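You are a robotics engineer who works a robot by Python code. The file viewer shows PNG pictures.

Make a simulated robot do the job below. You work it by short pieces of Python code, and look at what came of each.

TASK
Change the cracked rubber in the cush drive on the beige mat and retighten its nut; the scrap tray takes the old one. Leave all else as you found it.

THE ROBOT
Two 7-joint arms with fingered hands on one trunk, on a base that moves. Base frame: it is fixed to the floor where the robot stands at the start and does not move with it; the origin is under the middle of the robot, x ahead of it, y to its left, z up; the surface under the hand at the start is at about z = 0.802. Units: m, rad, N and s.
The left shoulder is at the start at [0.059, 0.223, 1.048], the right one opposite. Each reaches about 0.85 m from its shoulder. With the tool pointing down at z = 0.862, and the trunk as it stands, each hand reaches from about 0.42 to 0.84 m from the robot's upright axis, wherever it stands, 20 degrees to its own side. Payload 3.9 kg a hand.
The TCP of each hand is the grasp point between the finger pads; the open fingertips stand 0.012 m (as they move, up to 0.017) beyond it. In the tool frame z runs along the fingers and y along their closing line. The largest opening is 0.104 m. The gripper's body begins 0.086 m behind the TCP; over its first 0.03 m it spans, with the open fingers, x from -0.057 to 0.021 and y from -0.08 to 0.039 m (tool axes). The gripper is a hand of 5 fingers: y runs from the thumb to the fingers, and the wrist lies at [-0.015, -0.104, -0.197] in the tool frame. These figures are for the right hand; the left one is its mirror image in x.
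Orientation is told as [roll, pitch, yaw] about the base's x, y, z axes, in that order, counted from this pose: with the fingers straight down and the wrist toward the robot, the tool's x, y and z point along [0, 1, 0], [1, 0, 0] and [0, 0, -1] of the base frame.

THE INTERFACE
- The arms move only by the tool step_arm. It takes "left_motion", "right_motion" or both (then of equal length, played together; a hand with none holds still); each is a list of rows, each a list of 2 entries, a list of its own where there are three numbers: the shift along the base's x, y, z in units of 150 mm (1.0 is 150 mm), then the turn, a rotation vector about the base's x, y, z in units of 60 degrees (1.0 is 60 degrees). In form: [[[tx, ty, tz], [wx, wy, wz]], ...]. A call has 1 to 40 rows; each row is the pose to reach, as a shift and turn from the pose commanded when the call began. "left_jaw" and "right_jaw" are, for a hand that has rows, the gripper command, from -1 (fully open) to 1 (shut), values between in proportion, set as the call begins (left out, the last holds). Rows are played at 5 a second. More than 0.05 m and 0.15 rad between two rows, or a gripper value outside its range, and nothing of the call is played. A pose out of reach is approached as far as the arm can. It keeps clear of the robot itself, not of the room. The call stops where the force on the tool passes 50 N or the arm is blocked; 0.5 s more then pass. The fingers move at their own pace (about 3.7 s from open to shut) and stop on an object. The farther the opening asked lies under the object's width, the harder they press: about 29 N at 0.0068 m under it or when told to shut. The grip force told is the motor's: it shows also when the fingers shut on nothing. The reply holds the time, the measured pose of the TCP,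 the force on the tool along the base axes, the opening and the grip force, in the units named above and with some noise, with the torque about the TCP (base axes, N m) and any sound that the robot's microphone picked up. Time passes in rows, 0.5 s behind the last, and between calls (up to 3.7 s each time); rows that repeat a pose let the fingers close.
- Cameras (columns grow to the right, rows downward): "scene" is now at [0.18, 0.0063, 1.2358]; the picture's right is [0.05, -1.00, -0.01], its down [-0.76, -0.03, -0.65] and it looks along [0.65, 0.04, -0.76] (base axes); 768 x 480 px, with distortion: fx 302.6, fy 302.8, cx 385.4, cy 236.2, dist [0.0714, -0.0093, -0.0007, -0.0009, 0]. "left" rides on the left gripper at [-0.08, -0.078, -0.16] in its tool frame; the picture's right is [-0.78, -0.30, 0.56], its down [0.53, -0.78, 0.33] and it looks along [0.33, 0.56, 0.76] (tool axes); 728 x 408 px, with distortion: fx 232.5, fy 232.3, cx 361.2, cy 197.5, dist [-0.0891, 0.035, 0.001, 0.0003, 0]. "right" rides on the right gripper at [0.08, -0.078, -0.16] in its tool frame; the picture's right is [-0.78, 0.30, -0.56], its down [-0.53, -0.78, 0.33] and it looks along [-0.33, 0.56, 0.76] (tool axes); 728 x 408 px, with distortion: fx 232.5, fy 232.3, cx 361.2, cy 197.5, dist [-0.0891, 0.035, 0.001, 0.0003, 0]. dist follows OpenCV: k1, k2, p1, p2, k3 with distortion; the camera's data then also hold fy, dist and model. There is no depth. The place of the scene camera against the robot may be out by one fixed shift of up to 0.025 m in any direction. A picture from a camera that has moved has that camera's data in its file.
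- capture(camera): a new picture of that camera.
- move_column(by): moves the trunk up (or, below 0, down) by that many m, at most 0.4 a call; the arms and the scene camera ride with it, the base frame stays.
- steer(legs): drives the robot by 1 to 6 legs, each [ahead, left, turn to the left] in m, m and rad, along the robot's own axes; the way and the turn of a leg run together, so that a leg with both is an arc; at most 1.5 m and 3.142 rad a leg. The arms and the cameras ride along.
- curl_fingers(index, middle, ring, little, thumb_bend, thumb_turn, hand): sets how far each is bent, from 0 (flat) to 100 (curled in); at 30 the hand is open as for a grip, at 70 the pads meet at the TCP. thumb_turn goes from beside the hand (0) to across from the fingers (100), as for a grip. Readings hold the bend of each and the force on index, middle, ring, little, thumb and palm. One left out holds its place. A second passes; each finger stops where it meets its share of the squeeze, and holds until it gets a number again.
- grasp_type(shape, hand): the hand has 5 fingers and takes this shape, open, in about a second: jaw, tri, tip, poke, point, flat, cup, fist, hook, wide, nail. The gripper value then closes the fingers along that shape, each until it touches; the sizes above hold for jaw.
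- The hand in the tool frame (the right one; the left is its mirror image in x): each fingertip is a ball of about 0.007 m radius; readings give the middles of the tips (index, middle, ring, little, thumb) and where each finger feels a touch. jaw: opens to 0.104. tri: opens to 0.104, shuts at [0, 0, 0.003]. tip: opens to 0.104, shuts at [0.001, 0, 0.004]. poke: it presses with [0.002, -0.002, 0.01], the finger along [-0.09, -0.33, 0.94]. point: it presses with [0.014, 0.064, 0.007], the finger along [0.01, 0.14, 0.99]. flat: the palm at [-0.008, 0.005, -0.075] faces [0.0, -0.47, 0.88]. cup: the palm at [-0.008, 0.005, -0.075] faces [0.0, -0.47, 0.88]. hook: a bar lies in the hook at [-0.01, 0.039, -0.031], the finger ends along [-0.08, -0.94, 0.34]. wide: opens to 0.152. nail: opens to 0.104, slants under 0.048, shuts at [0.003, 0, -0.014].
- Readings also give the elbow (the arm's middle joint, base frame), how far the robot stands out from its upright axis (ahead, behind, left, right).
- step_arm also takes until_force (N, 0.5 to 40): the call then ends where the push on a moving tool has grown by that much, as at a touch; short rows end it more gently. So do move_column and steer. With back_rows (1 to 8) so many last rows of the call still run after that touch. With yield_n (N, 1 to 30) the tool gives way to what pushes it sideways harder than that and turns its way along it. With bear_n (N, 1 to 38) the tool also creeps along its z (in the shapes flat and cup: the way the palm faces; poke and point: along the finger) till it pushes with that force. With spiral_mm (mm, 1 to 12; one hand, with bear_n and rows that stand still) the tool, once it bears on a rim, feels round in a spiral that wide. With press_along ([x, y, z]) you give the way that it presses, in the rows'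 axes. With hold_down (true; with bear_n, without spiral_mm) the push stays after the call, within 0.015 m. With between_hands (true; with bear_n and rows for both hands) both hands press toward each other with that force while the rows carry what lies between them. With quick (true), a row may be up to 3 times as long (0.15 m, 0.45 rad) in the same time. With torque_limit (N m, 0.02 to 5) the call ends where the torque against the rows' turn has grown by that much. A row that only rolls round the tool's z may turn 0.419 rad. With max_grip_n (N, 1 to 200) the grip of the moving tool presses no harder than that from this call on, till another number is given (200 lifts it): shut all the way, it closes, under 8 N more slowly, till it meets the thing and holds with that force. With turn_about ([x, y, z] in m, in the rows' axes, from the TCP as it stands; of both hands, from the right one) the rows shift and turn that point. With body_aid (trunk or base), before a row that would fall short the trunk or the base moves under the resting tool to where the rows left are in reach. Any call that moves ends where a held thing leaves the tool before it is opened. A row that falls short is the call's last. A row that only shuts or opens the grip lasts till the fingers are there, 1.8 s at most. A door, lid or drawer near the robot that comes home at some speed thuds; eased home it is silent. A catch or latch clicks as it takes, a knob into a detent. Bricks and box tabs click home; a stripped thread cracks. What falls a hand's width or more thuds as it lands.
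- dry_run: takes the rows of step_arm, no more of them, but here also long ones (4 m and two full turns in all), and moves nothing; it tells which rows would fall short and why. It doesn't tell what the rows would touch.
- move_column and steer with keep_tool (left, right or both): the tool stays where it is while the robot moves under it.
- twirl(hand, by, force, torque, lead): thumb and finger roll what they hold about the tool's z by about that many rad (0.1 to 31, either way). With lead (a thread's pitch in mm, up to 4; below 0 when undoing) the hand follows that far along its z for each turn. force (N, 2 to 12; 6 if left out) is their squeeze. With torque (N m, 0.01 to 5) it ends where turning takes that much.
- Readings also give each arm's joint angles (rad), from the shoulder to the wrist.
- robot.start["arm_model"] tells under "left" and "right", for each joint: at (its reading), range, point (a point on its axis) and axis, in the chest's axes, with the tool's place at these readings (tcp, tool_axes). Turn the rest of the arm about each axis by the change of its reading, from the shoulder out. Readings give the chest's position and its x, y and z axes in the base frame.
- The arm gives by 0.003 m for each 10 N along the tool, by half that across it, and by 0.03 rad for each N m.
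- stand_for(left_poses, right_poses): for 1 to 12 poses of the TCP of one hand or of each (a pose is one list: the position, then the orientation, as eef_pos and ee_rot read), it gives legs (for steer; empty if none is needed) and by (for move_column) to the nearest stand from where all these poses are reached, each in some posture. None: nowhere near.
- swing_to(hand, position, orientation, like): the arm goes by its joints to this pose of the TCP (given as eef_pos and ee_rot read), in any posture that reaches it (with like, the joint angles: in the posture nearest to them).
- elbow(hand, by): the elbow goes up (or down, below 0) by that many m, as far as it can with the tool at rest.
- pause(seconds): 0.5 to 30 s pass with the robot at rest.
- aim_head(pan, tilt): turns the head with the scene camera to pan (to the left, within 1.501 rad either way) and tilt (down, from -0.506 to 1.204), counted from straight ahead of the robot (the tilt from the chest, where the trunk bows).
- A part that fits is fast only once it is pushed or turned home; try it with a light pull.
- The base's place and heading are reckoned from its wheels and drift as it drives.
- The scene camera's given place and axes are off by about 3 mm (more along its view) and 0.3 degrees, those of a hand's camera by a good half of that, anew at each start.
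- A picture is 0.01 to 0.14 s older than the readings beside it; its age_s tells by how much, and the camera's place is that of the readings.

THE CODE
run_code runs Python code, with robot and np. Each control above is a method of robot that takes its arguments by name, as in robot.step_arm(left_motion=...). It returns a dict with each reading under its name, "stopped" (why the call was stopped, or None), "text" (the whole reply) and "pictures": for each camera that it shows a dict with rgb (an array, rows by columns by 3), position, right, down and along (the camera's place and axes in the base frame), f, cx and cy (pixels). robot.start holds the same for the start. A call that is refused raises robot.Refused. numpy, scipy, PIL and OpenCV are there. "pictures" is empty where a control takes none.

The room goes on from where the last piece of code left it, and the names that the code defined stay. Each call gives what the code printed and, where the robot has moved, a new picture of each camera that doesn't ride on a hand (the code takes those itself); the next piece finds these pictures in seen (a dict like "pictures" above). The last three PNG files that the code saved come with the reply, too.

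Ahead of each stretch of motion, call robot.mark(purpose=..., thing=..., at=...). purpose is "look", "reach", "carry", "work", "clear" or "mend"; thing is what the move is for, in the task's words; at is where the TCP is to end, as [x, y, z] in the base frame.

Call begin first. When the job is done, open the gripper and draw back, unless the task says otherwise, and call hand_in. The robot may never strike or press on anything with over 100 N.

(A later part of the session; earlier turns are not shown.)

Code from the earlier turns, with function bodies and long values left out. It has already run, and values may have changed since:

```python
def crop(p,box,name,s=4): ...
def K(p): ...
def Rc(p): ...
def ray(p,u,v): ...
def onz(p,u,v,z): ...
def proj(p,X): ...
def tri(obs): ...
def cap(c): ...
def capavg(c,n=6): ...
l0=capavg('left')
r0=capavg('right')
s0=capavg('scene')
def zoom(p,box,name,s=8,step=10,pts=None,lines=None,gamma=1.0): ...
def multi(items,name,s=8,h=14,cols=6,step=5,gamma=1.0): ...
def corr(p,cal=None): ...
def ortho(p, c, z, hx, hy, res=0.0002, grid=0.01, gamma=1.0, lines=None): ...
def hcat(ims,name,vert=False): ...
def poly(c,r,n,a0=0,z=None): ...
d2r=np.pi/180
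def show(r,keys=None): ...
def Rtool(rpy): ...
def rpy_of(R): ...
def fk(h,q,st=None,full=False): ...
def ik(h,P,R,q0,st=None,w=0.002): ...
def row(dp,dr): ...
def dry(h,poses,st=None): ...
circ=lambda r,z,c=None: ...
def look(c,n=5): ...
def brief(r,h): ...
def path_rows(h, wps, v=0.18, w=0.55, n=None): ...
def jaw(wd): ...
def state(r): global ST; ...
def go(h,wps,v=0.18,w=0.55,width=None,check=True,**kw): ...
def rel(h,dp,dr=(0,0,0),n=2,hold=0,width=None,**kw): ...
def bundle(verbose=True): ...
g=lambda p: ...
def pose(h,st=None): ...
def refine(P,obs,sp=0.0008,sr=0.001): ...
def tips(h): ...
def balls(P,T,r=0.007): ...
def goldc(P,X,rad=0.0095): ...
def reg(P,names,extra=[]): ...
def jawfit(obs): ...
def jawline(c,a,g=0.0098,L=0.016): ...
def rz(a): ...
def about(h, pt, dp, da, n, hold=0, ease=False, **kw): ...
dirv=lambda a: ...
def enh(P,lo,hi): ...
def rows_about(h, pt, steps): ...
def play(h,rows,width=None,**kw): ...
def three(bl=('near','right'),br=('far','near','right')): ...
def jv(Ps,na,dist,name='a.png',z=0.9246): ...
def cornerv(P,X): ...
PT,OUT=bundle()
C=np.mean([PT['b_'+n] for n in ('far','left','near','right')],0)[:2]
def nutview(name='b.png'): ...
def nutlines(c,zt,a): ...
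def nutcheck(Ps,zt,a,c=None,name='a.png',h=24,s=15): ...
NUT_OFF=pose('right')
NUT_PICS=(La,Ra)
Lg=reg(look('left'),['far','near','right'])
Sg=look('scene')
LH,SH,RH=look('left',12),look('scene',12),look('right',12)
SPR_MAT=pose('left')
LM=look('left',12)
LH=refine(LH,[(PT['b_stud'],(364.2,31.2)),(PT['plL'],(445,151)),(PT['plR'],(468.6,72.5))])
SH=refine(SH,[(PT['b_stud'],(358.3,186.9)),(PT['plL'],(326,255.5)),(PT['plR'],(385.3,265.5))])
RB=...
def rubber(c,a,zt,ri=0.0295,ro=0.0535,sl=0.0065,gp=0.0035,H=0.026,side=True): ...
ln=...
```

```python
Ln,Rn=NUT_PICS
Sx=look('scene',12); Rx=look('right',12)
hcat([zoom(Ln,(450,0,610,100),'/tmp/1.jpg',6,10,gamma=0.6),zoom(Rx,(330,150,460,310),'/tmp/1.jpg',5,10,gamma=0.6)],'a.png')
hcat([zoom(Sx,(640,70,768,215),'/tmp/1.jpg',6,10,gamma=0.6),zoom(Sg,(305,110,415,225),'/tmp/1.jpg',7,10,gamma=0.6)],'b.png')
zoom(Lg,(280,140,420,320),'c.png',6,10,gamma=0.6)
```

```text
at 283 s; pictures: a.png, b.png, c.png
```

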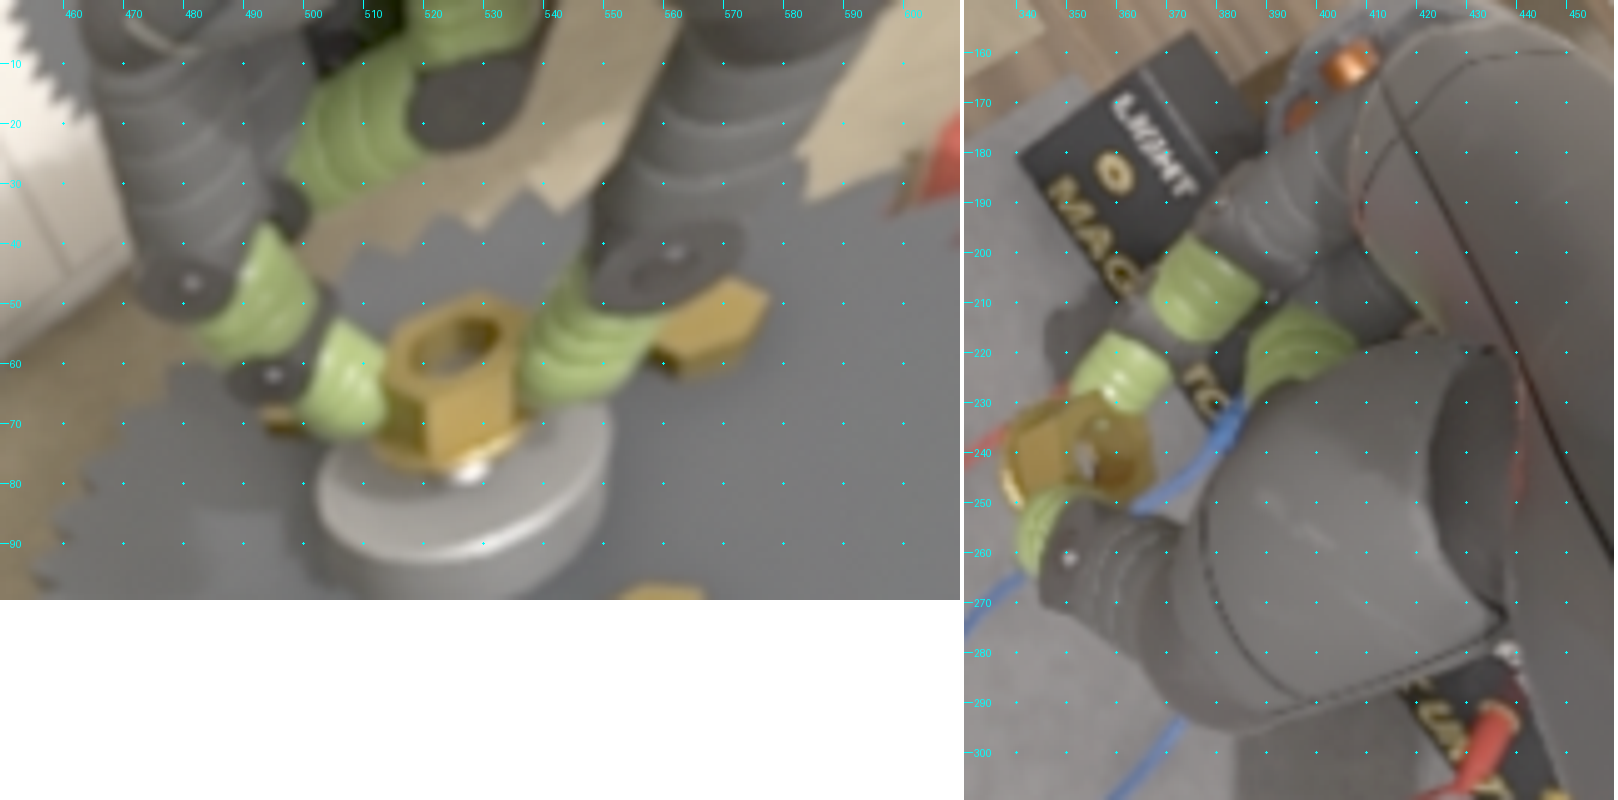

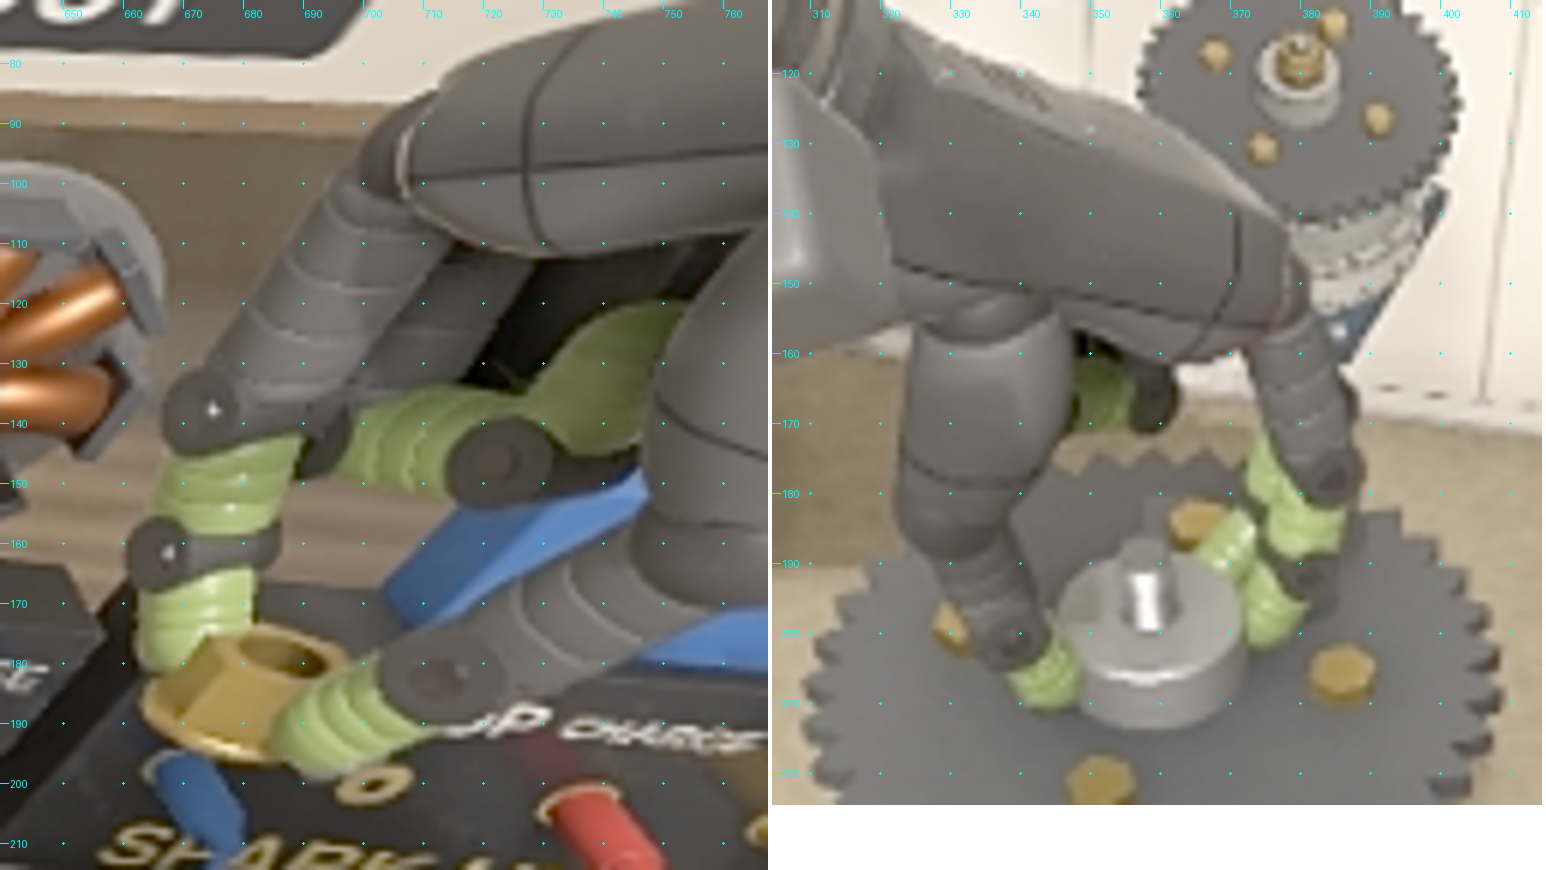

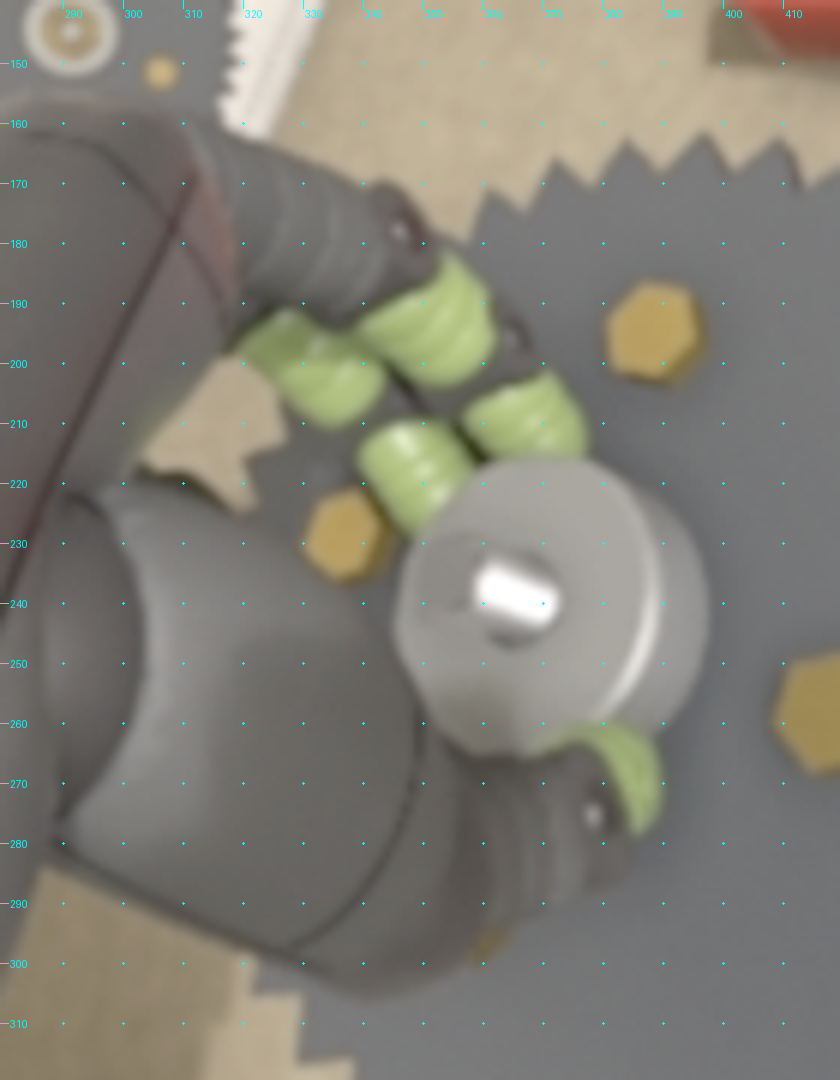

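```python
def intool(P,ps):
    p,e=ps;R=Rtool(e);q=dict(P);q['position']=R.T@(P['position']-p)
    for k in ('right','down','along'): q[k]=R.T@P[k]
    return q
A,B=intool(Sx,pose('right')),intool(Ln,NUT_OFF)
for n,(a,b) in dict(PIP=((673.3,137.5),(480,47)),DIP=((665.5,162),(493.5,62.5)),tIP=((713,181.5),(560,43)),mDIP=((723,146.5),(527,17)),mPIP=((690,141),(494,35)),MCP=((710,98),(476,0)),tip=((671,173),(506,64)),ttip=((696,191),(546,59)),tMCP=((755,160),(577,5))).items():
    X,e=tri([(A,*a),(B,*b)]); print(n,X.round(4),e)
NR=dict(fo=((299,165),(433,130.3),(150.2,32.4)),fi=((289.3,168.8),(430.3,138.3),(146,37)),fso=((301.8,173.7),(444.3,136.3),(160.5,48)),no=((288.6,187),(449.5,155.5),(129.5,51.3)),ni=((283.6,181),(439,152),(127,40)),nsi=((287,177.5),(438,146),(137.8,39.5)),nso=((299.5,177.5),(446.5,140.5),(153.8,51)))
def rubber(c,a,zt,H=0.025,side=True):
    out=[];R=rz(a)
    for sg in (1,-1):
        pl=[(0.0305,0.0064),(0.0262,0.0205)]+[(0.055*np.cos(x),0.055*np.sin(x)) for x in np.linspace(0.729,0.118,8)]
        L=[np.r_[c[:2],zt]+R@[x,sg*y,0] for x,y in pl]; out.append(L+L[:1])
        if side: out+=[[L[i],L[i]-[0,0,H]] for i in (0,1,2,9)]+[[q-[0,0,H] for q in L[2:]]]
    return out
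NC=np.array([0.6885,0.2635]);NAng=-94.5
ln=rubber(NC,NAng,0.8275)
hcat([zoom(OUT[id(s0)],(275,158,315,202),'/tmp/1.jpg',11,5,gamma=0.5,lines=ln),zoom(OUT[id(l0)],(420,124,464,168),'/tmp/1.jpg',11,5,gamma=0.5,lines=ln),zoom(OUT[id(r0)],(122,26,176,70),'/tmp/1.jpg',11,5,gamma=0.5,lines=ln)],'a.png')
ln=sum([rubber(C,171.3+90*k,0.885,side=False) for k in range(4)],[])+[circ(0.061,0.8745),circ(0.057,0.8745),circ(0.0122,0.886),circ(0.029,0.867)]
hcat([zoom(LH,(335,15,470,140),'/tmp/1.jpg',6,10,gamma=0.55,lines=ln),zoom(SH,(318,178,403,252),'/tmp/1.jpg',9,10,gamma=0.55,lines=ln)],'b.png')
zoom(RH,(20,0,240,110),'c.png',6,gamma=0.6,lines=ln,pts=[PT['plR']])
```

```text
PIP [ 0.0102  0.0311 -0.0339] [array([-0.7,  0.1]), array([ 0.4, -0.6])]
DIP [ 0.0052  0.024  -0.0078] [array([-0.5,  0.1]), array([ 0.3, -0.4])]
tIP [ 0.0124 -0.0275 -0.0215] [array([ 0.5, -0.1]), array([-0.4,  0.5])]
mDIP [-0.0027 -0.0036 -0.0414] [array([-0.9,  0.2]), array([ 0.5, -0.9])]
mPIP [-0.001   0.0218 -0.0333] [array([ 0., -0.]), array([-0.,  0.])]
MCP [ 0.008   0.0278 -0.0754] [array([ 0.5, -0.2]), array([-0.2,  0.5])]
tip [0.001  0.0143 0.0008] [array([-0.6,  0.1]), array([ 0.3, -0.5])]
ttip [ 0.0053 -0.0188 -0.0013] [array([-0.5,  0.1]), array([ 0.3, -0.4])]
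tMCP [ 0.007  -0.0342 -0.0476] [array([-3.4,  0.8]), array([ 2.6, -3.5])]
at 283 s; pictures: a.png, b.png, c.png
```

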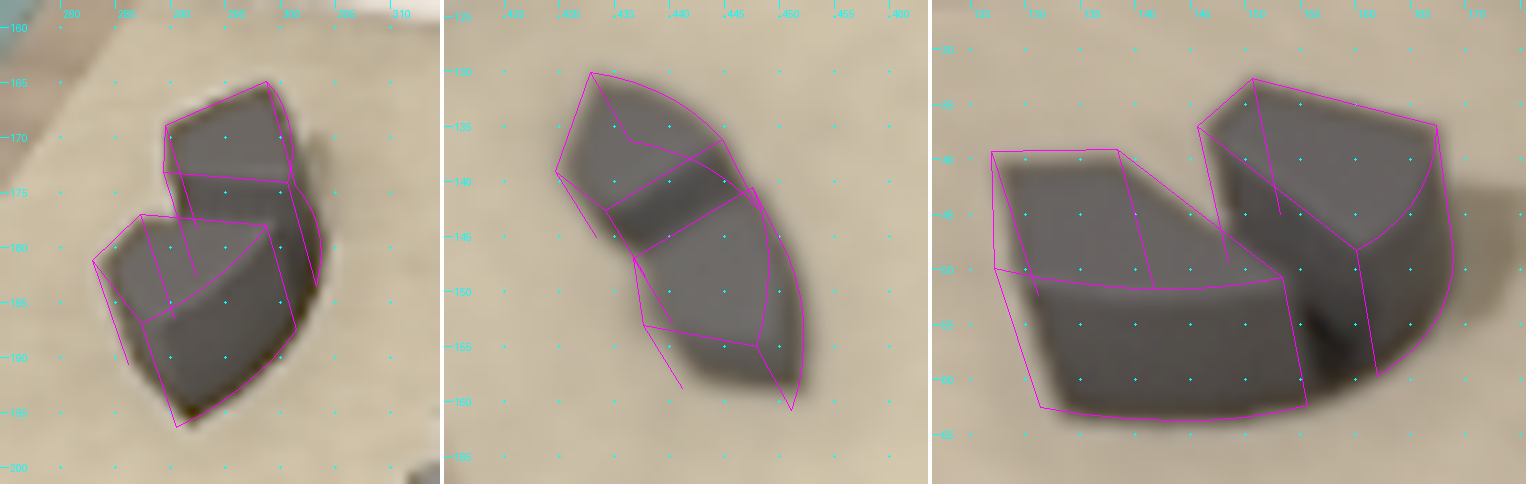

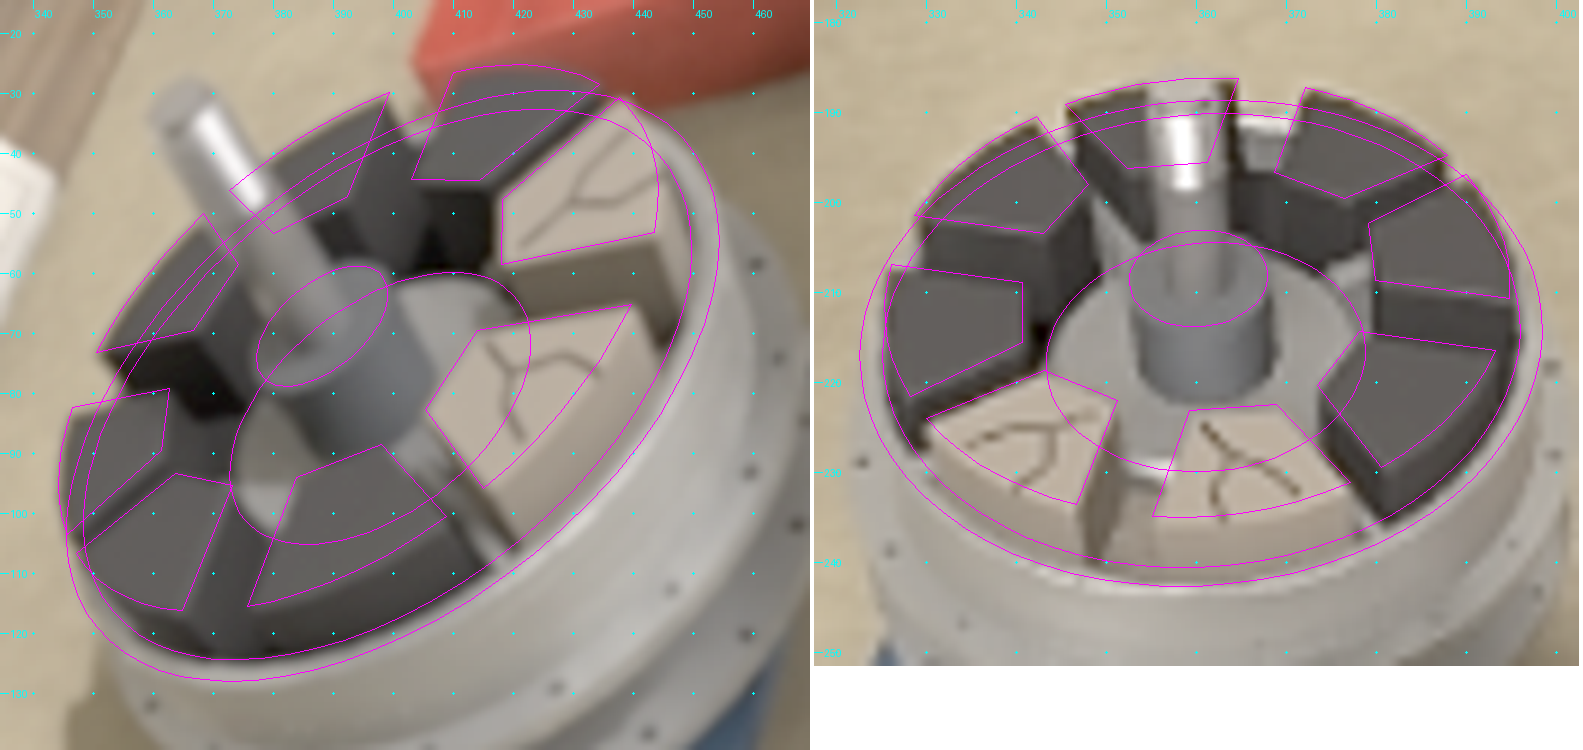

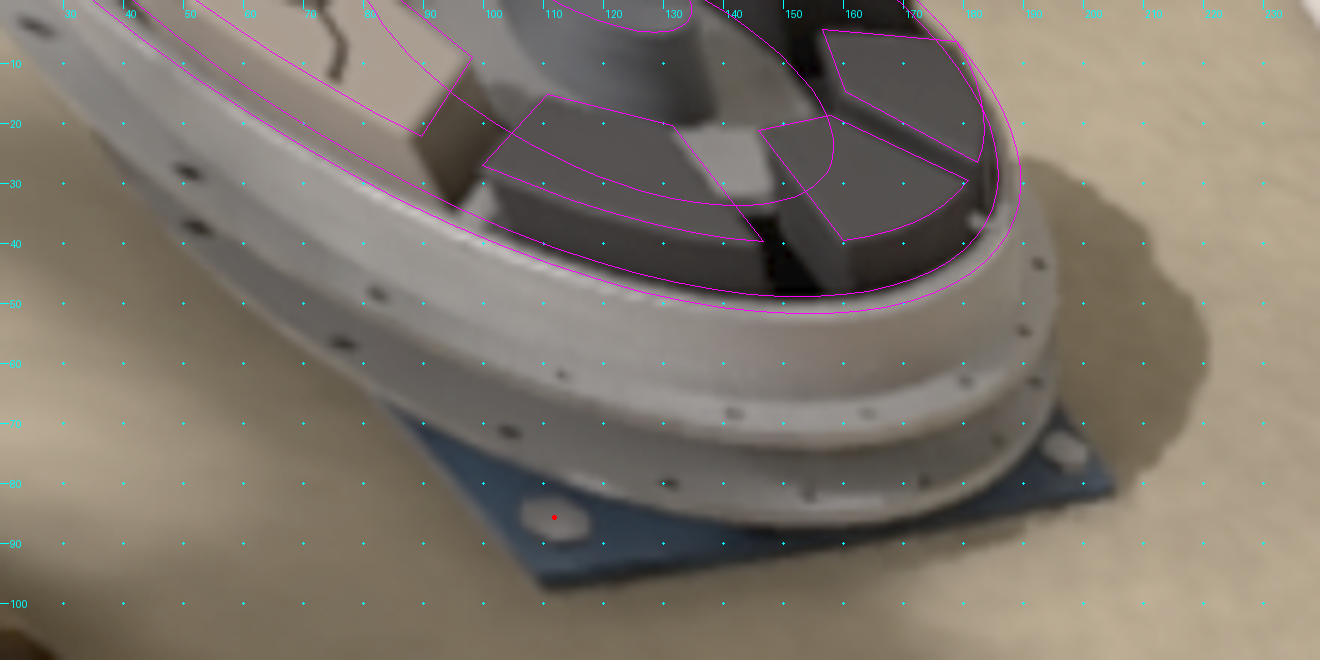

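```python
def lobe_grasp(c,a,zt,depth=0.003,off=0.0062,phi=14,lean=-20):
    ti=np.r_[c[:2],zt-depth]+rz(a-17)@[0.024,-off,0]
    mid=ti+0.019*dirv(a-phi); yaw=(a-phi-180+180)%360-180
    R=Rtool(np.array([lean,0,yaw])*d2r)
    return np.r_[mid-R@[0,0,0.0033],lean,0,yaw]
def clear_idx(G,extra):
    R=Rtool(G[3:]*d2r); J=np.array([[0,0.019+extra,0.004],[0.0005,0.028+extra,-0.009],[-0.002,0.036+extra*0.8,-0.034],[-0.008,0.028,-0.075]]); rad=[0.007,0.0075,0.0085,0.010]
    out=[]
    for i in range(3):
        m=[1,1]
        for s in np.linspace(0,1,11):
            X=G[:3]+R@(J[i]*(1-s)+J[i+1]*s); rr=rad[i]*(1-s)+rad[i+1]*s; d=np.hypot(*(X[:2]-C))
            for k,(r0_,z0) in enumerate(((0.0122,0.886),(0.006,0.930))): m[k]=min(m[k],np.hypot(max(d-r0_,0),max(X[2]-z0,0))-rr)
        out.append(np.round(m,4).tolist())
    return out
for lean in (-15,-20,-25):
  for phi in (11,14):
    G=lobe_grasp(C,171.3,0.8845,phi=phi,lean=lean); print(lean,phi,G.round(4),clear_idx(G,0),clear_idx(G,0.003))
G=lobe_grasp(C,171.3,0.8845,phi=12,lean=-22); GN=lobe_grasp(NC,NAng,0.827,phi=12,lean=-22); print(GN)
tr=[tri([(OUT[id(s0)],*a),(OUT[id(r0)],*b)]) for a,b in (((445.5,220.5),(270.5,191.5)),((515,229),(319,231)),((521.5,286.5),(281,284)),((439.5,274.5),(222.5,244)))]; print(tr)
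TR=np.mean([t[0] for t in tr],0);print(TR)
up=np.array([0,0,0.08,0,0,0])
print(dry('left',[[0.524,0.229,0.93,0,0,-50],G+up,G,G+up,[0.5,-0.105,0.9,-22,0,-21],[0.5,-0.105,0.83,-22,0,-21],[0.5,-0.105,0.97,-22,0,-21],[0.58,0.1,0.98,-22,0,25],GN+up,GN,GN+1.7*up,G+up,G])['text'])
```

```text
-15 11 [  0.4956   0.0855   0.8847 -15.       0.     -19.7   ] [[0.0015, 0.0053], [0.0023, 0.003], [0.024, 0.003]] [[-0.0008, 0.0032], [0.001, 0.0021], [0.0239, 0.0023]]
-15 14 [  0.496    0.0865   0.8847 -15.       0.     -22.7   ] [[0.0012, 0.0049], [0.002, 0.0021], [0.0238, 0.0021]] [[-0.0011, 0.0026], [0.0007, 0.0012], [0.0237, 0.0013]]
-20 11 [  0.4957   0.0858   0.8846 -20.       0.     -19.7   ] [[0.0017, 0.006], [0.0025, 0.0054], [0.0238, 0.006]] [[-0.0005, 0.0039], [0.0012, 0.0038], [0.0237, 0.0054]]
-20 14 [  0.4961   0.0867   0.8846 -20.       0.     -22.7   ] [[0.0014, 0.0055], [0.0022, 0.0046], [0.0236, 0.005]] [[-0.0008, 0.0033], [0.0008, 0.0031], [0.0234, 0.0043]]
-25 11 [  0.4957   0.0861   0.8845 -25.       0.     -19.7   ] [[0.002, 0.0067], [0.0028, 0.0066], [0.0237, 0.009]] [[-0.0002, 0.0047], [0.0013, 0.0047], [0.0235, 0.0084]]
-25 14 [  0.4962   0.087    0.8845 -25.       0.     -22.7   ] [[0.0017, 0.0061], [0.0023, 0.006], [0.0233, 0.0079]] [[-0.0006, 0.004], [0.0009, 0.004], [0.0231, 0.0073]]
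[  0.6673538    0.22557581   0.82705971 -22.           0.
  73.5       ]
[(array([ 0.56875757, -0.08411014,  0.82848999]), [array([0.4, 0.2]), array([-0.2, -0.3])]), (array([ 0.54854752, -0.19787483,  0.83412807]), [array([-0.4, -0.1]), array([0.2, 0.3])]), (array([ 0.43513727, -0.17968472,  0.83348467]), [array([-2.1, -0.6]), array([1.1, 1.3])]), (array([ 0.45228168, -0.06687397,  0.82756909]), [array([1. , 0.4]), array([-0.7, -0.9])])]
[ 0.50118101 -0.13213591  0.83091796]
every row is in reach
left fingertips at the last pose, as now bent (base frame): [[0.523, 0.066, 0.885], [0.529, 0.081, 0.878], [0.508, 0.132, 0.934], [0.511, 0.145, 0.935], [0.465, 0.096, 0.883]]
at 283 s; pictures: scene
```

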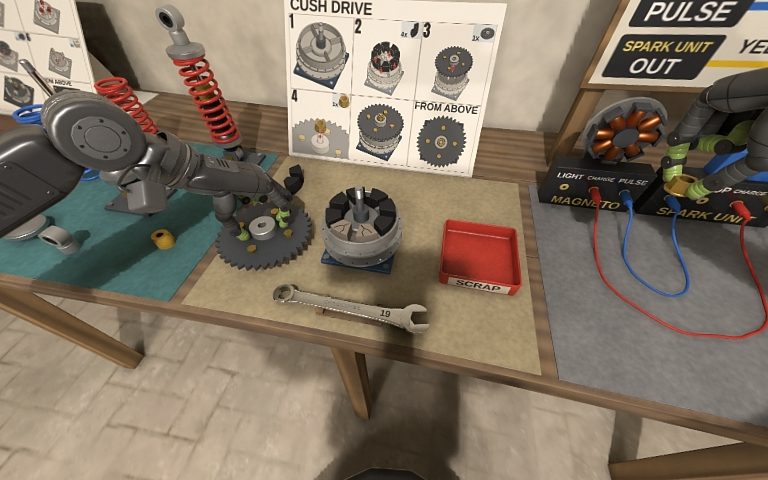

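```python
GP=dict(off=0.007,phi=11,lean=-22)
G=lobe_grasp(C,171.3,0.8845,**GP); print(G,clear_idx(G,0),clear_idx(G,0.002))
robot.mark(purpose='reach',thing='cracked rubber',at=list(G[:3]))
p,e=pose('left'); E=list(e/d2r)
r=go('left',[[*(p+[0,0,0.018]),*E],[0.52,0.215,0.895,-2,0,-50]],v=0.12)
r=robot.grasp_type(shape='tip',hand='left'); state(r)
out=dirv(171.3-11)
r=go('left',[[0.50,0.16,0.93,-12,0,-36],[*(G[:3]+0.018*out+[0,0.01,0.04]),-20,0,-23],[*(G[:3]+0.004*out+[0,0,0.018]),*G[3:]]],v=0.07,w=0.3,width=0.030)
print(r['left_fingertips'])
La=look('left',8);Sa=look('scene',8)
T=tips('left')[[0,4]];print(T.round(4))
ln=rubber(C,171.3,0.8845,side=False)+[circ(0.0122,0.886)]
pp=[PT[k] for k in ('b_stud','plL','plR','old_cL','old_cR')]
hcat([zoom(La,(310,150,470,310),'/tmp/1.jpg',6,10,lines=balls(La,T)+ln,pts=pp,gamma=0.7),zoom(Sa,(310,175,400,275),'/tmp/1.jpg',7,10,lines=balls(Sa,T)+ln,pts=pp,gamma=0.7)],'b.png')
```

```text
[  0.49604157   0.08662841   0.88455971 -22.           0.
 -19.7       ] [[0.0022, 0.0068], [0.003, 0.0066], [0.024, 0.0079]] [[0.0008, 0.0054], [0.002, 0.0054], [0.0239, 0.0076]]
t 284.6 left pos [0.5203, 0.2144, 0.8952] rot [-2.06, -0.06, -49.79] F [-0.1, -0.6, -0.8] M [-0.01, 0.01, 0.0] w 0.0525 g 0.1 ff [0.0, 0.0, 0.0, 0.1, 0.0, 0.0] stop None
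    {'right_touch': [[0.0007, 0.0093, 0.0033], None, None, None, [0.0008, -0.01, 0.0022]], "left joints allow a turn about the tool's z of": [2.618, -3.316]}
t 289.8 left pos [0.4911, 0.0896, 0.9026] rot [-21.72, 0.17, -19.65] F [0.4, -0.9, 0.6] M [0.01, 0.0, -0.01] w 0.0297 g 0.0 ff [0.1, 0.0, 0.0, 0.0, 0.0, 0.1] stop None
    {'right_touch': [[0.0013, 0.0088, 0.0028], None, None, None, [-0.0009, -0.0097, 0.0013]], "left joints allow a turn about the tool's z of": [3.491, -2.967]}
[[-0.0005, 0.0226, 0.0033], [0.0088, -0.0044, -0.0477], [0.025, -0.0072, -0.0547], [0.0371, -0.0079, -0.0615], [0.0003, -0.0232, 0.0038]]
[[0.5125 0.0801 0.8994]
 [0.4696 0.096  0.8988]]
at 290 s; pictures: scene, b.png
```

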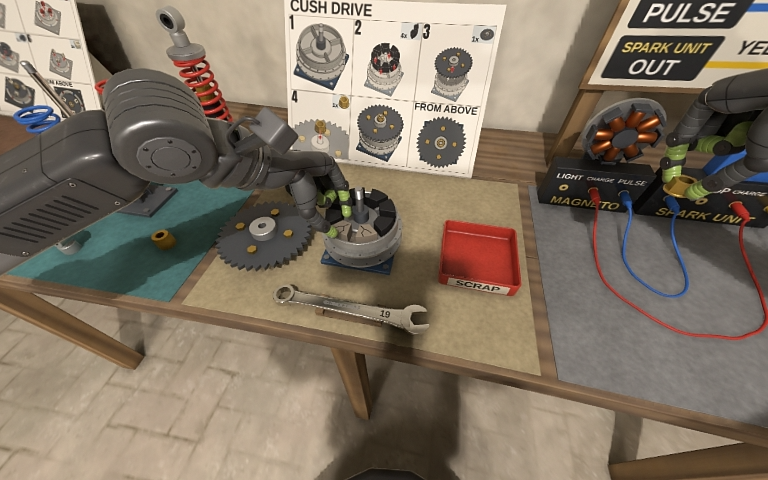

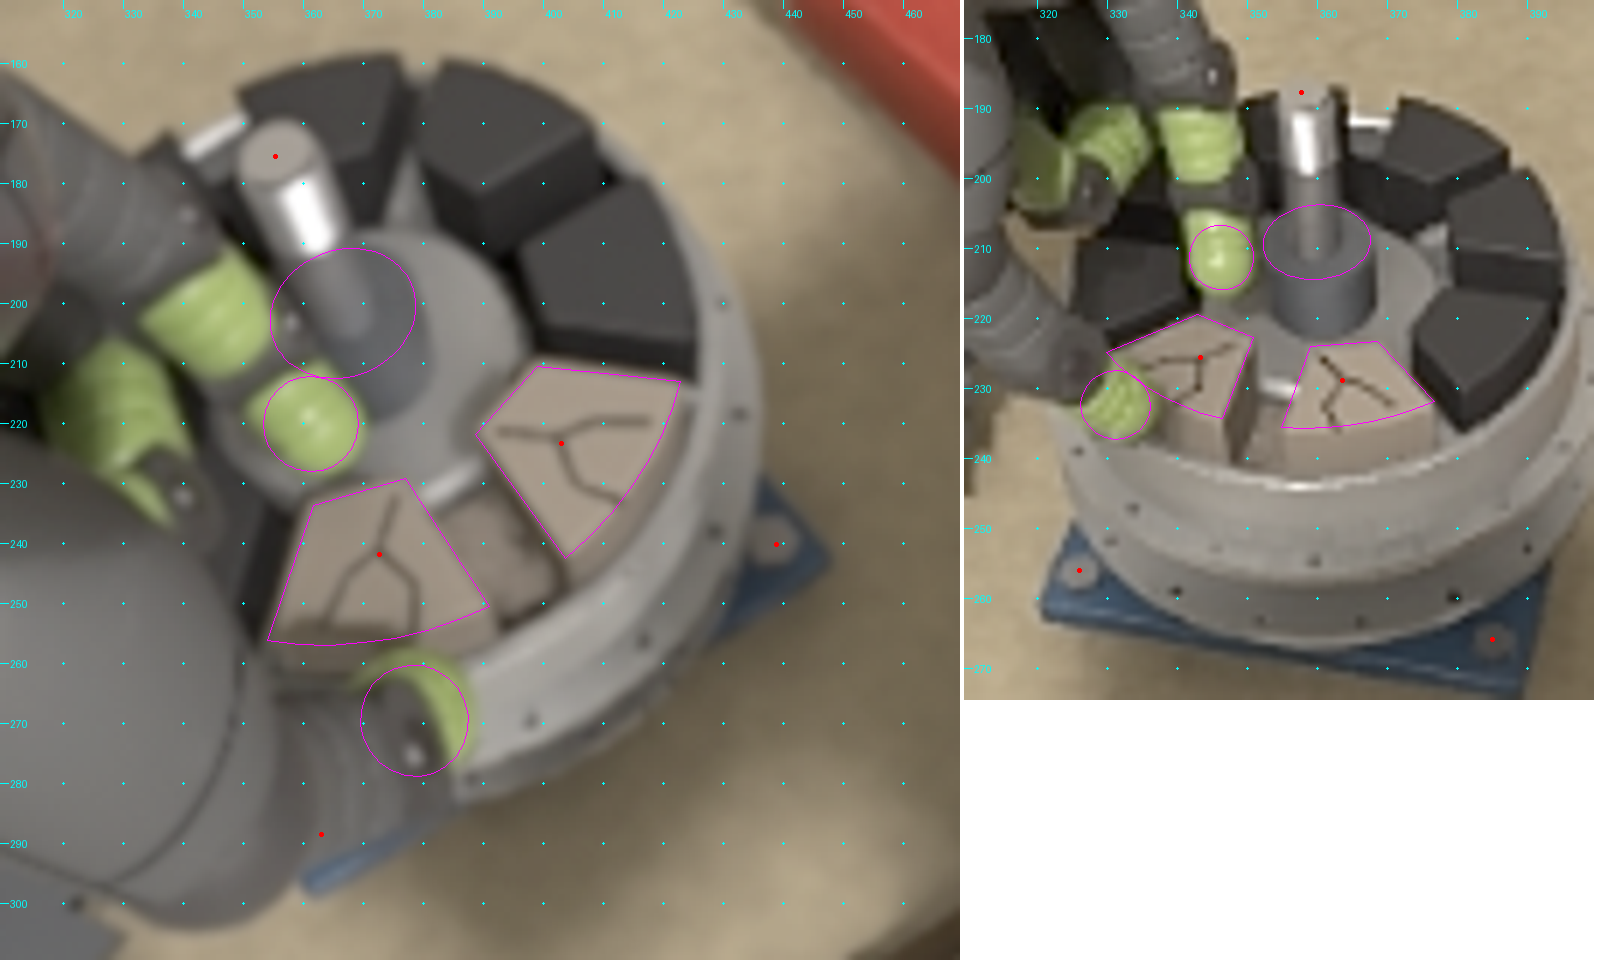

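```python
LHub=La
o=np.array([0.003,-0.0016,0])
r=play('left',[row(o*s+[0,0,-z],[0,0,0]) for s,z in ((0.5,0.002),(0.9,0.005),(1,0.009),(1,0.0125),(1,0.015),(1,0.0168),(1,0.018))],until_force=3)
La=look('left',8);Sa=look('scene',8)
T=tips('left')[[0,4]];print(T.round(4))
hcat([zoom(La,(310,150,470,310),'/tmp/1.jpg',6,10,lines=balls(La,T)+ln,pts=pp,gamma=0.7),zoom(Sa,(310,175,400,275),'/tmp/1.jpg',7,10,lines=balls(Sa,T)+ln,pts=pp,gamma=0.7)],'b.png')
```

```text
t 291.7 left pos [0.4946, 0.088, 0.8859] rot [-21.89, 0.17, -19.77] F [-0.7, -0.5, 0.7] M [-0.02, -0.03, -0.01] w 0.0297 g 0.0 ff [0.0, 0.0, 0.1, 0.0, 0.0, 0.0] stop None
    {'right_touch': [[0.0014, 0.0089, 0.0031], None, None, None, [-0.0002, -0.0107, 0.0022]], "left joints allow a turn about the tool's z of": [3.491, -2.967]}
[[0.5159 0.0789 0.8825]
 [0.473  0.0949 0.8818]]
at 292 s; pictures: scene, b.png
```

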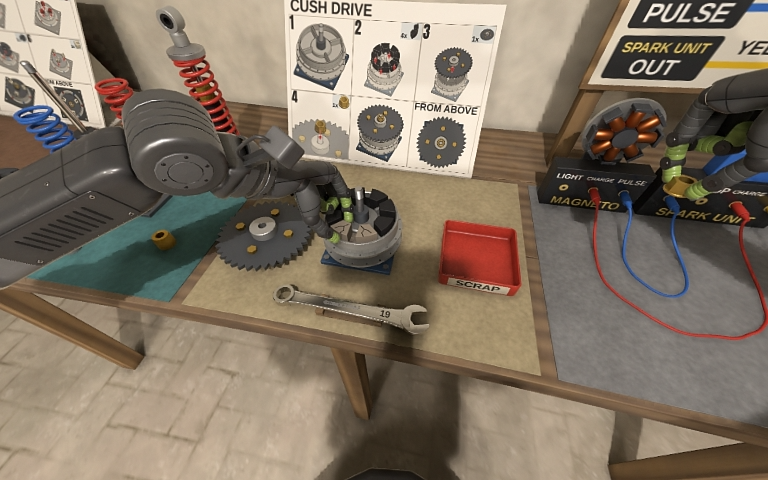

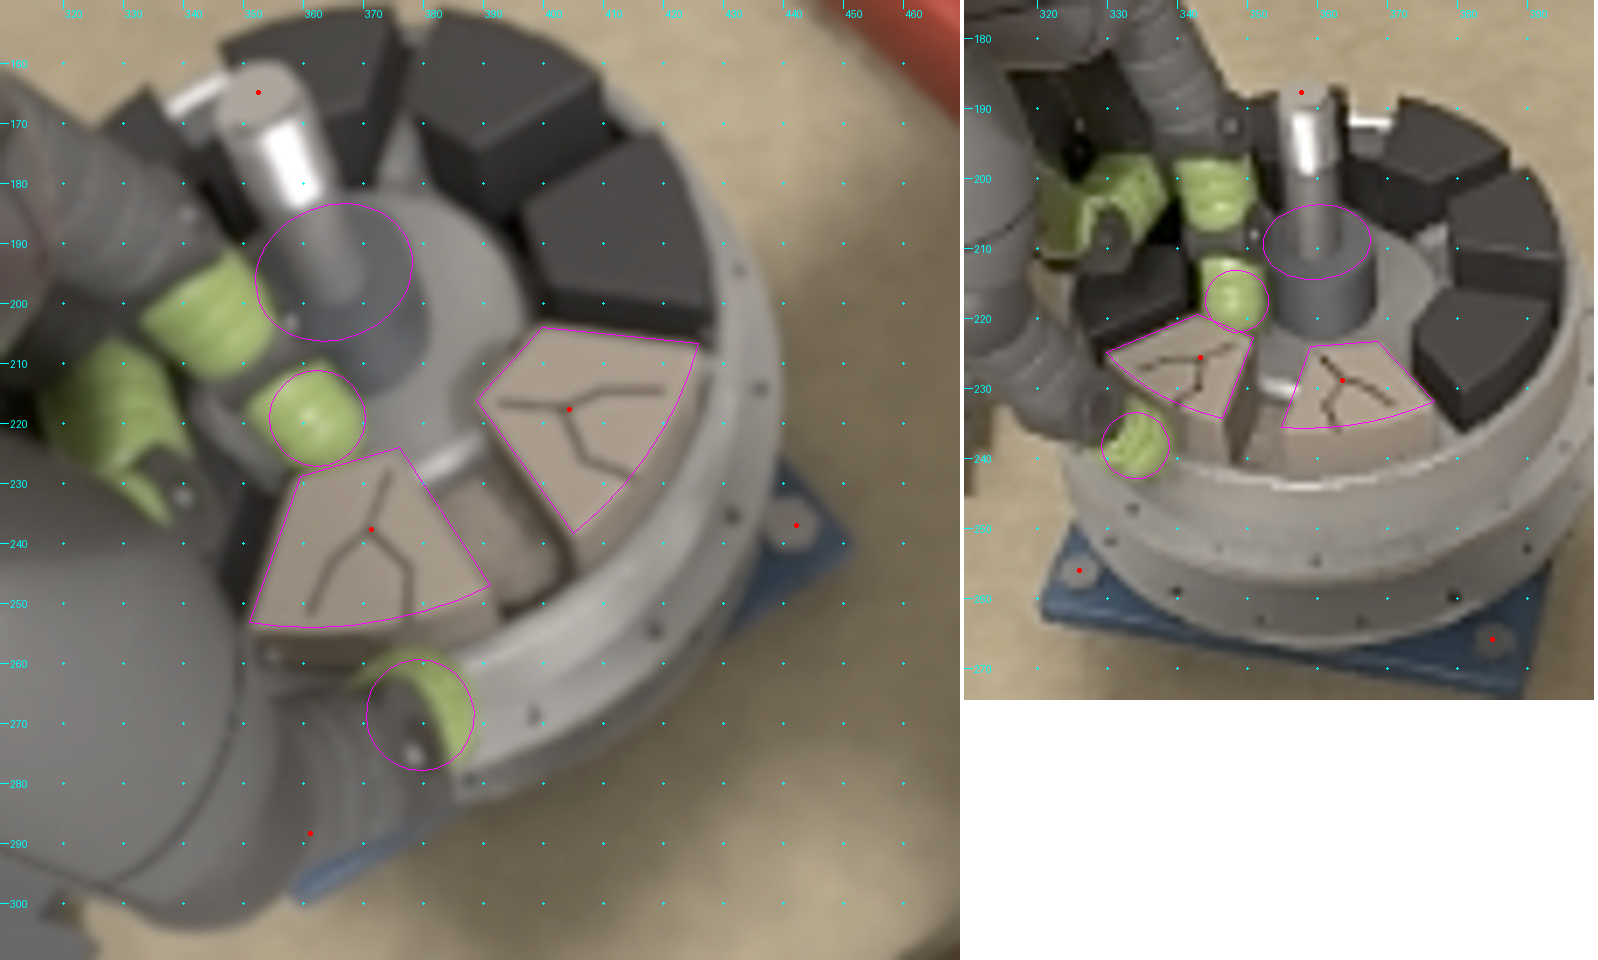

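```python
r=play('left',[row([0.0005,-0.0003,-0.001],[0,0,0])]*4,width=0,max_grip_n=15)
OLD_G=pose('left'); LOG_=look('left',8); print(OLD_G,r['left_fingertips'])
robot.mark(purpose='carry',thing='cracked rubber',at=[0.505,-0.112,0.831])
r=play('left',[row([0,0,z],[0,0,0]) for z in (0.001,0.003,0.006,0.010,0.015,0.020)],until_force=14)
La=look('left',8);Sa=look('scene',8)
hcat([zoom(LOG_,(330,170,450,290),'/tmp/1.jpg',4,10,gamma=0.7),zoom(La,(330,170,450,290),'/tmp/1.jpg',4,10,gamma=0.7),zoom(Sa,(310,175,400,275),'/tmp/1.jpg',6,10,gamma=0.7)],'b.png')
```

```text
t 293.0 left pos [0.4962, 0.0868, 0.8833] rot [-21.89, 0.17, -19.77] F [0.5, 0.2, 0.0] M [-0.02, 0.01, 0.01] w 0.0198 g 14.8 ff [13.5, 0.0, 0.0, 0.1, 13.0, 0.0] stop None
    {'left_mean force': [0.01, -0.65, 0.6], 'left_touch': [[-0.0008, 0.0135, 0.0039], None, None, None, [-0.0016, -0.0113, 0.0035]], 'right_mean force': [0.02, 0.14, -0.1], 'right_touch': [[0.0012, 0.0089, 0.0034], None, None, None, [0.0024, -0.0104, 0.002]], "left joints allow a turn about the tool's z of": [3.491, -2.967]}
(array([0.49588531, 0.08657012, 0.88375286]), array([-0.382,  0.003, -0.345])) [[-0.0022, 0.0178, 0.0044], [0.0077, -0.0042, -0.0526], [0.0254, -0.0072, -0.0613], [0.0359, -0.0077, -0.0661], [-0.0003, -0.0169, 0.0033]]
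t 294.5 left pos [0.4959, 0.088, 0.9045] rot [-21.66, 0.23, -19.77] F [0.9, -0.7, -0.2] M [0.01, -0.04, -0.03] w 0.0198 g 15.1 ff [14.1, 0.0, 0.1, 0.1, 13.9, 0.0] stop None
    {'left_touch': [[0.0003, 0.0123, 0.0046], None, None, None, [-0.002, -0.0117, 0.0024]], 'right_touch': [[0.0011, 0.0095, 0.0029], None, None, None, [0.001, -0.0089, 0.0022]], "left joints allow a turn about the tool's z of": [3.316, -2.967]}
at 295 s; pictures: scene, b.png
```

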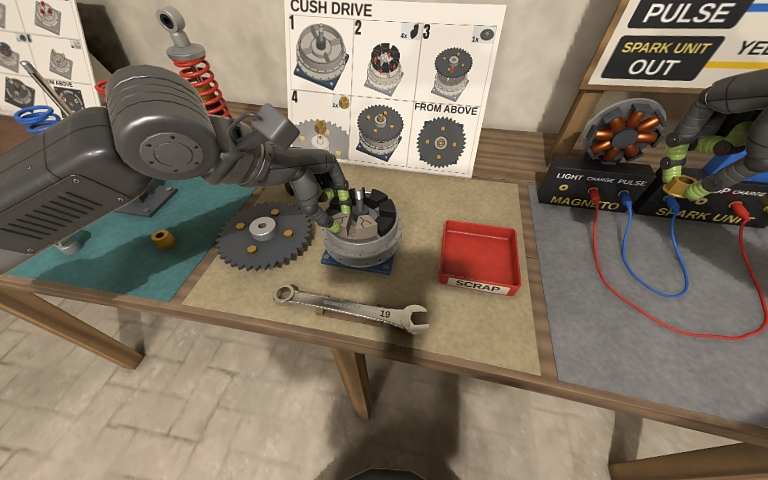

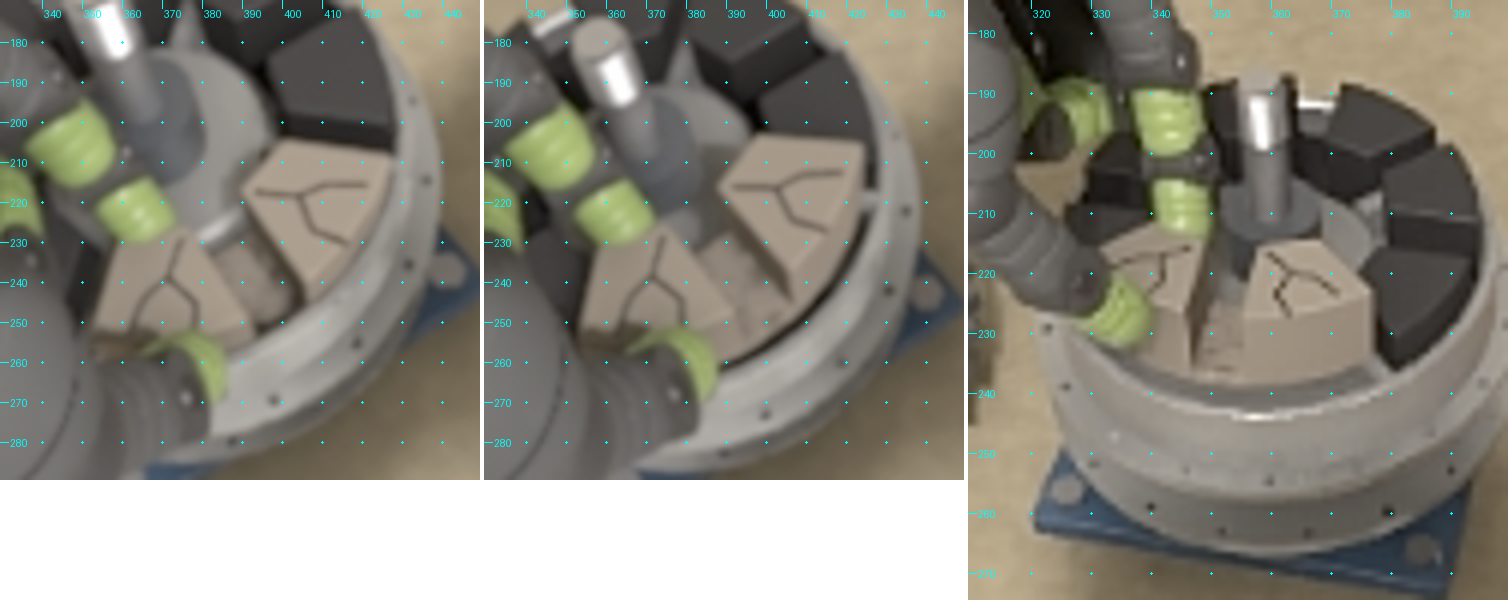

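```python
p,e=pose('left'); E=list(e/d2r)
r=go('left',[[0.494,0.088,0.922,*E],[0.48,0.075,0.948,*E],[0.482,-0.02,0.948,*E],[0.502,-0.107,0.905,*E],[0.503,-0.112,0.843,*E]],v=0.13)
LE=look('left',8);SE=look('scene',12);Ra=look('right')
r=play('left',[row([0,0,-z],[0,0,0]) for z in np.arange(0.003,0.021,0.002)],until_force=2.5)
La=look('left');Sa=look('scene');Ra=look('right')
hcat([zoom(La,(300,140,480,320),'/tmp/1.jpg',3,20,gamma=0.7),zoom(Ra,(120,60,300,240),'/tmp/1.jpg',3,20,gamma=0.7),zoom(Sa,(400,180,535,315),'/tmp/1.jpg',4,20,gamma=0.7)],'b.png')
```

```text
t 297.5 left pos [0.5035, -0.1121, 0.8433] rot [-21.72, 0.23, -19.88] F [1.2, 0.5, 0.2] M [-0.03, -0.03, 0.01] w 0.0198 g 15.1 ff [14.2, 0.0, 0.0, 0.0, 14.0, 0.0] stop None
    {'left_touch': [[-0.0003, 0.0131, 0.0038], None, None, None, [-0.0008, -0.0117, 0.0032]], 'right_touch': [[0.001, 0.0095, 0.0032], None, None, None, [0.0007, -0.01, 0.0028]], "left joints allow a turn about the tool's z of": [2.618, -2.443]}
t 299.5 left pos [0.5035, -0.1117, 0.8314] rot [-21.89, 0.29, -19.71] F [0.6, 0.1, 1.9] M [0.02, -0.04, 0.01] w 0.02 g 15.0 ff [14.6, 0.0, 0.0, 0.1, 14.1, 0.0] stop stopped in row 8 (left hand): the force on the tool changed by as much as was asked; the commanded pose now lies on the row's line, as far along as the tool got
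    {'left_touch': [[0.0002, 0.0122, 0.004], None, None, None, [-0.0013, -0.0134, 0.0028]], 'right_touch': [[0.001, 0.0093, 0.0033], None, None, None, [0.0008, -0.0098, 0.0022]], "left joints allow a turn about the tool's z of": [2.618, -2.443], 'stopped in row 8 (left hand)': "the force on the tool changed by as much as was asked; the commanded pose now lies on the row's line, as far along as the tool got"}
at 300 s; pictures: scene, b.png
```

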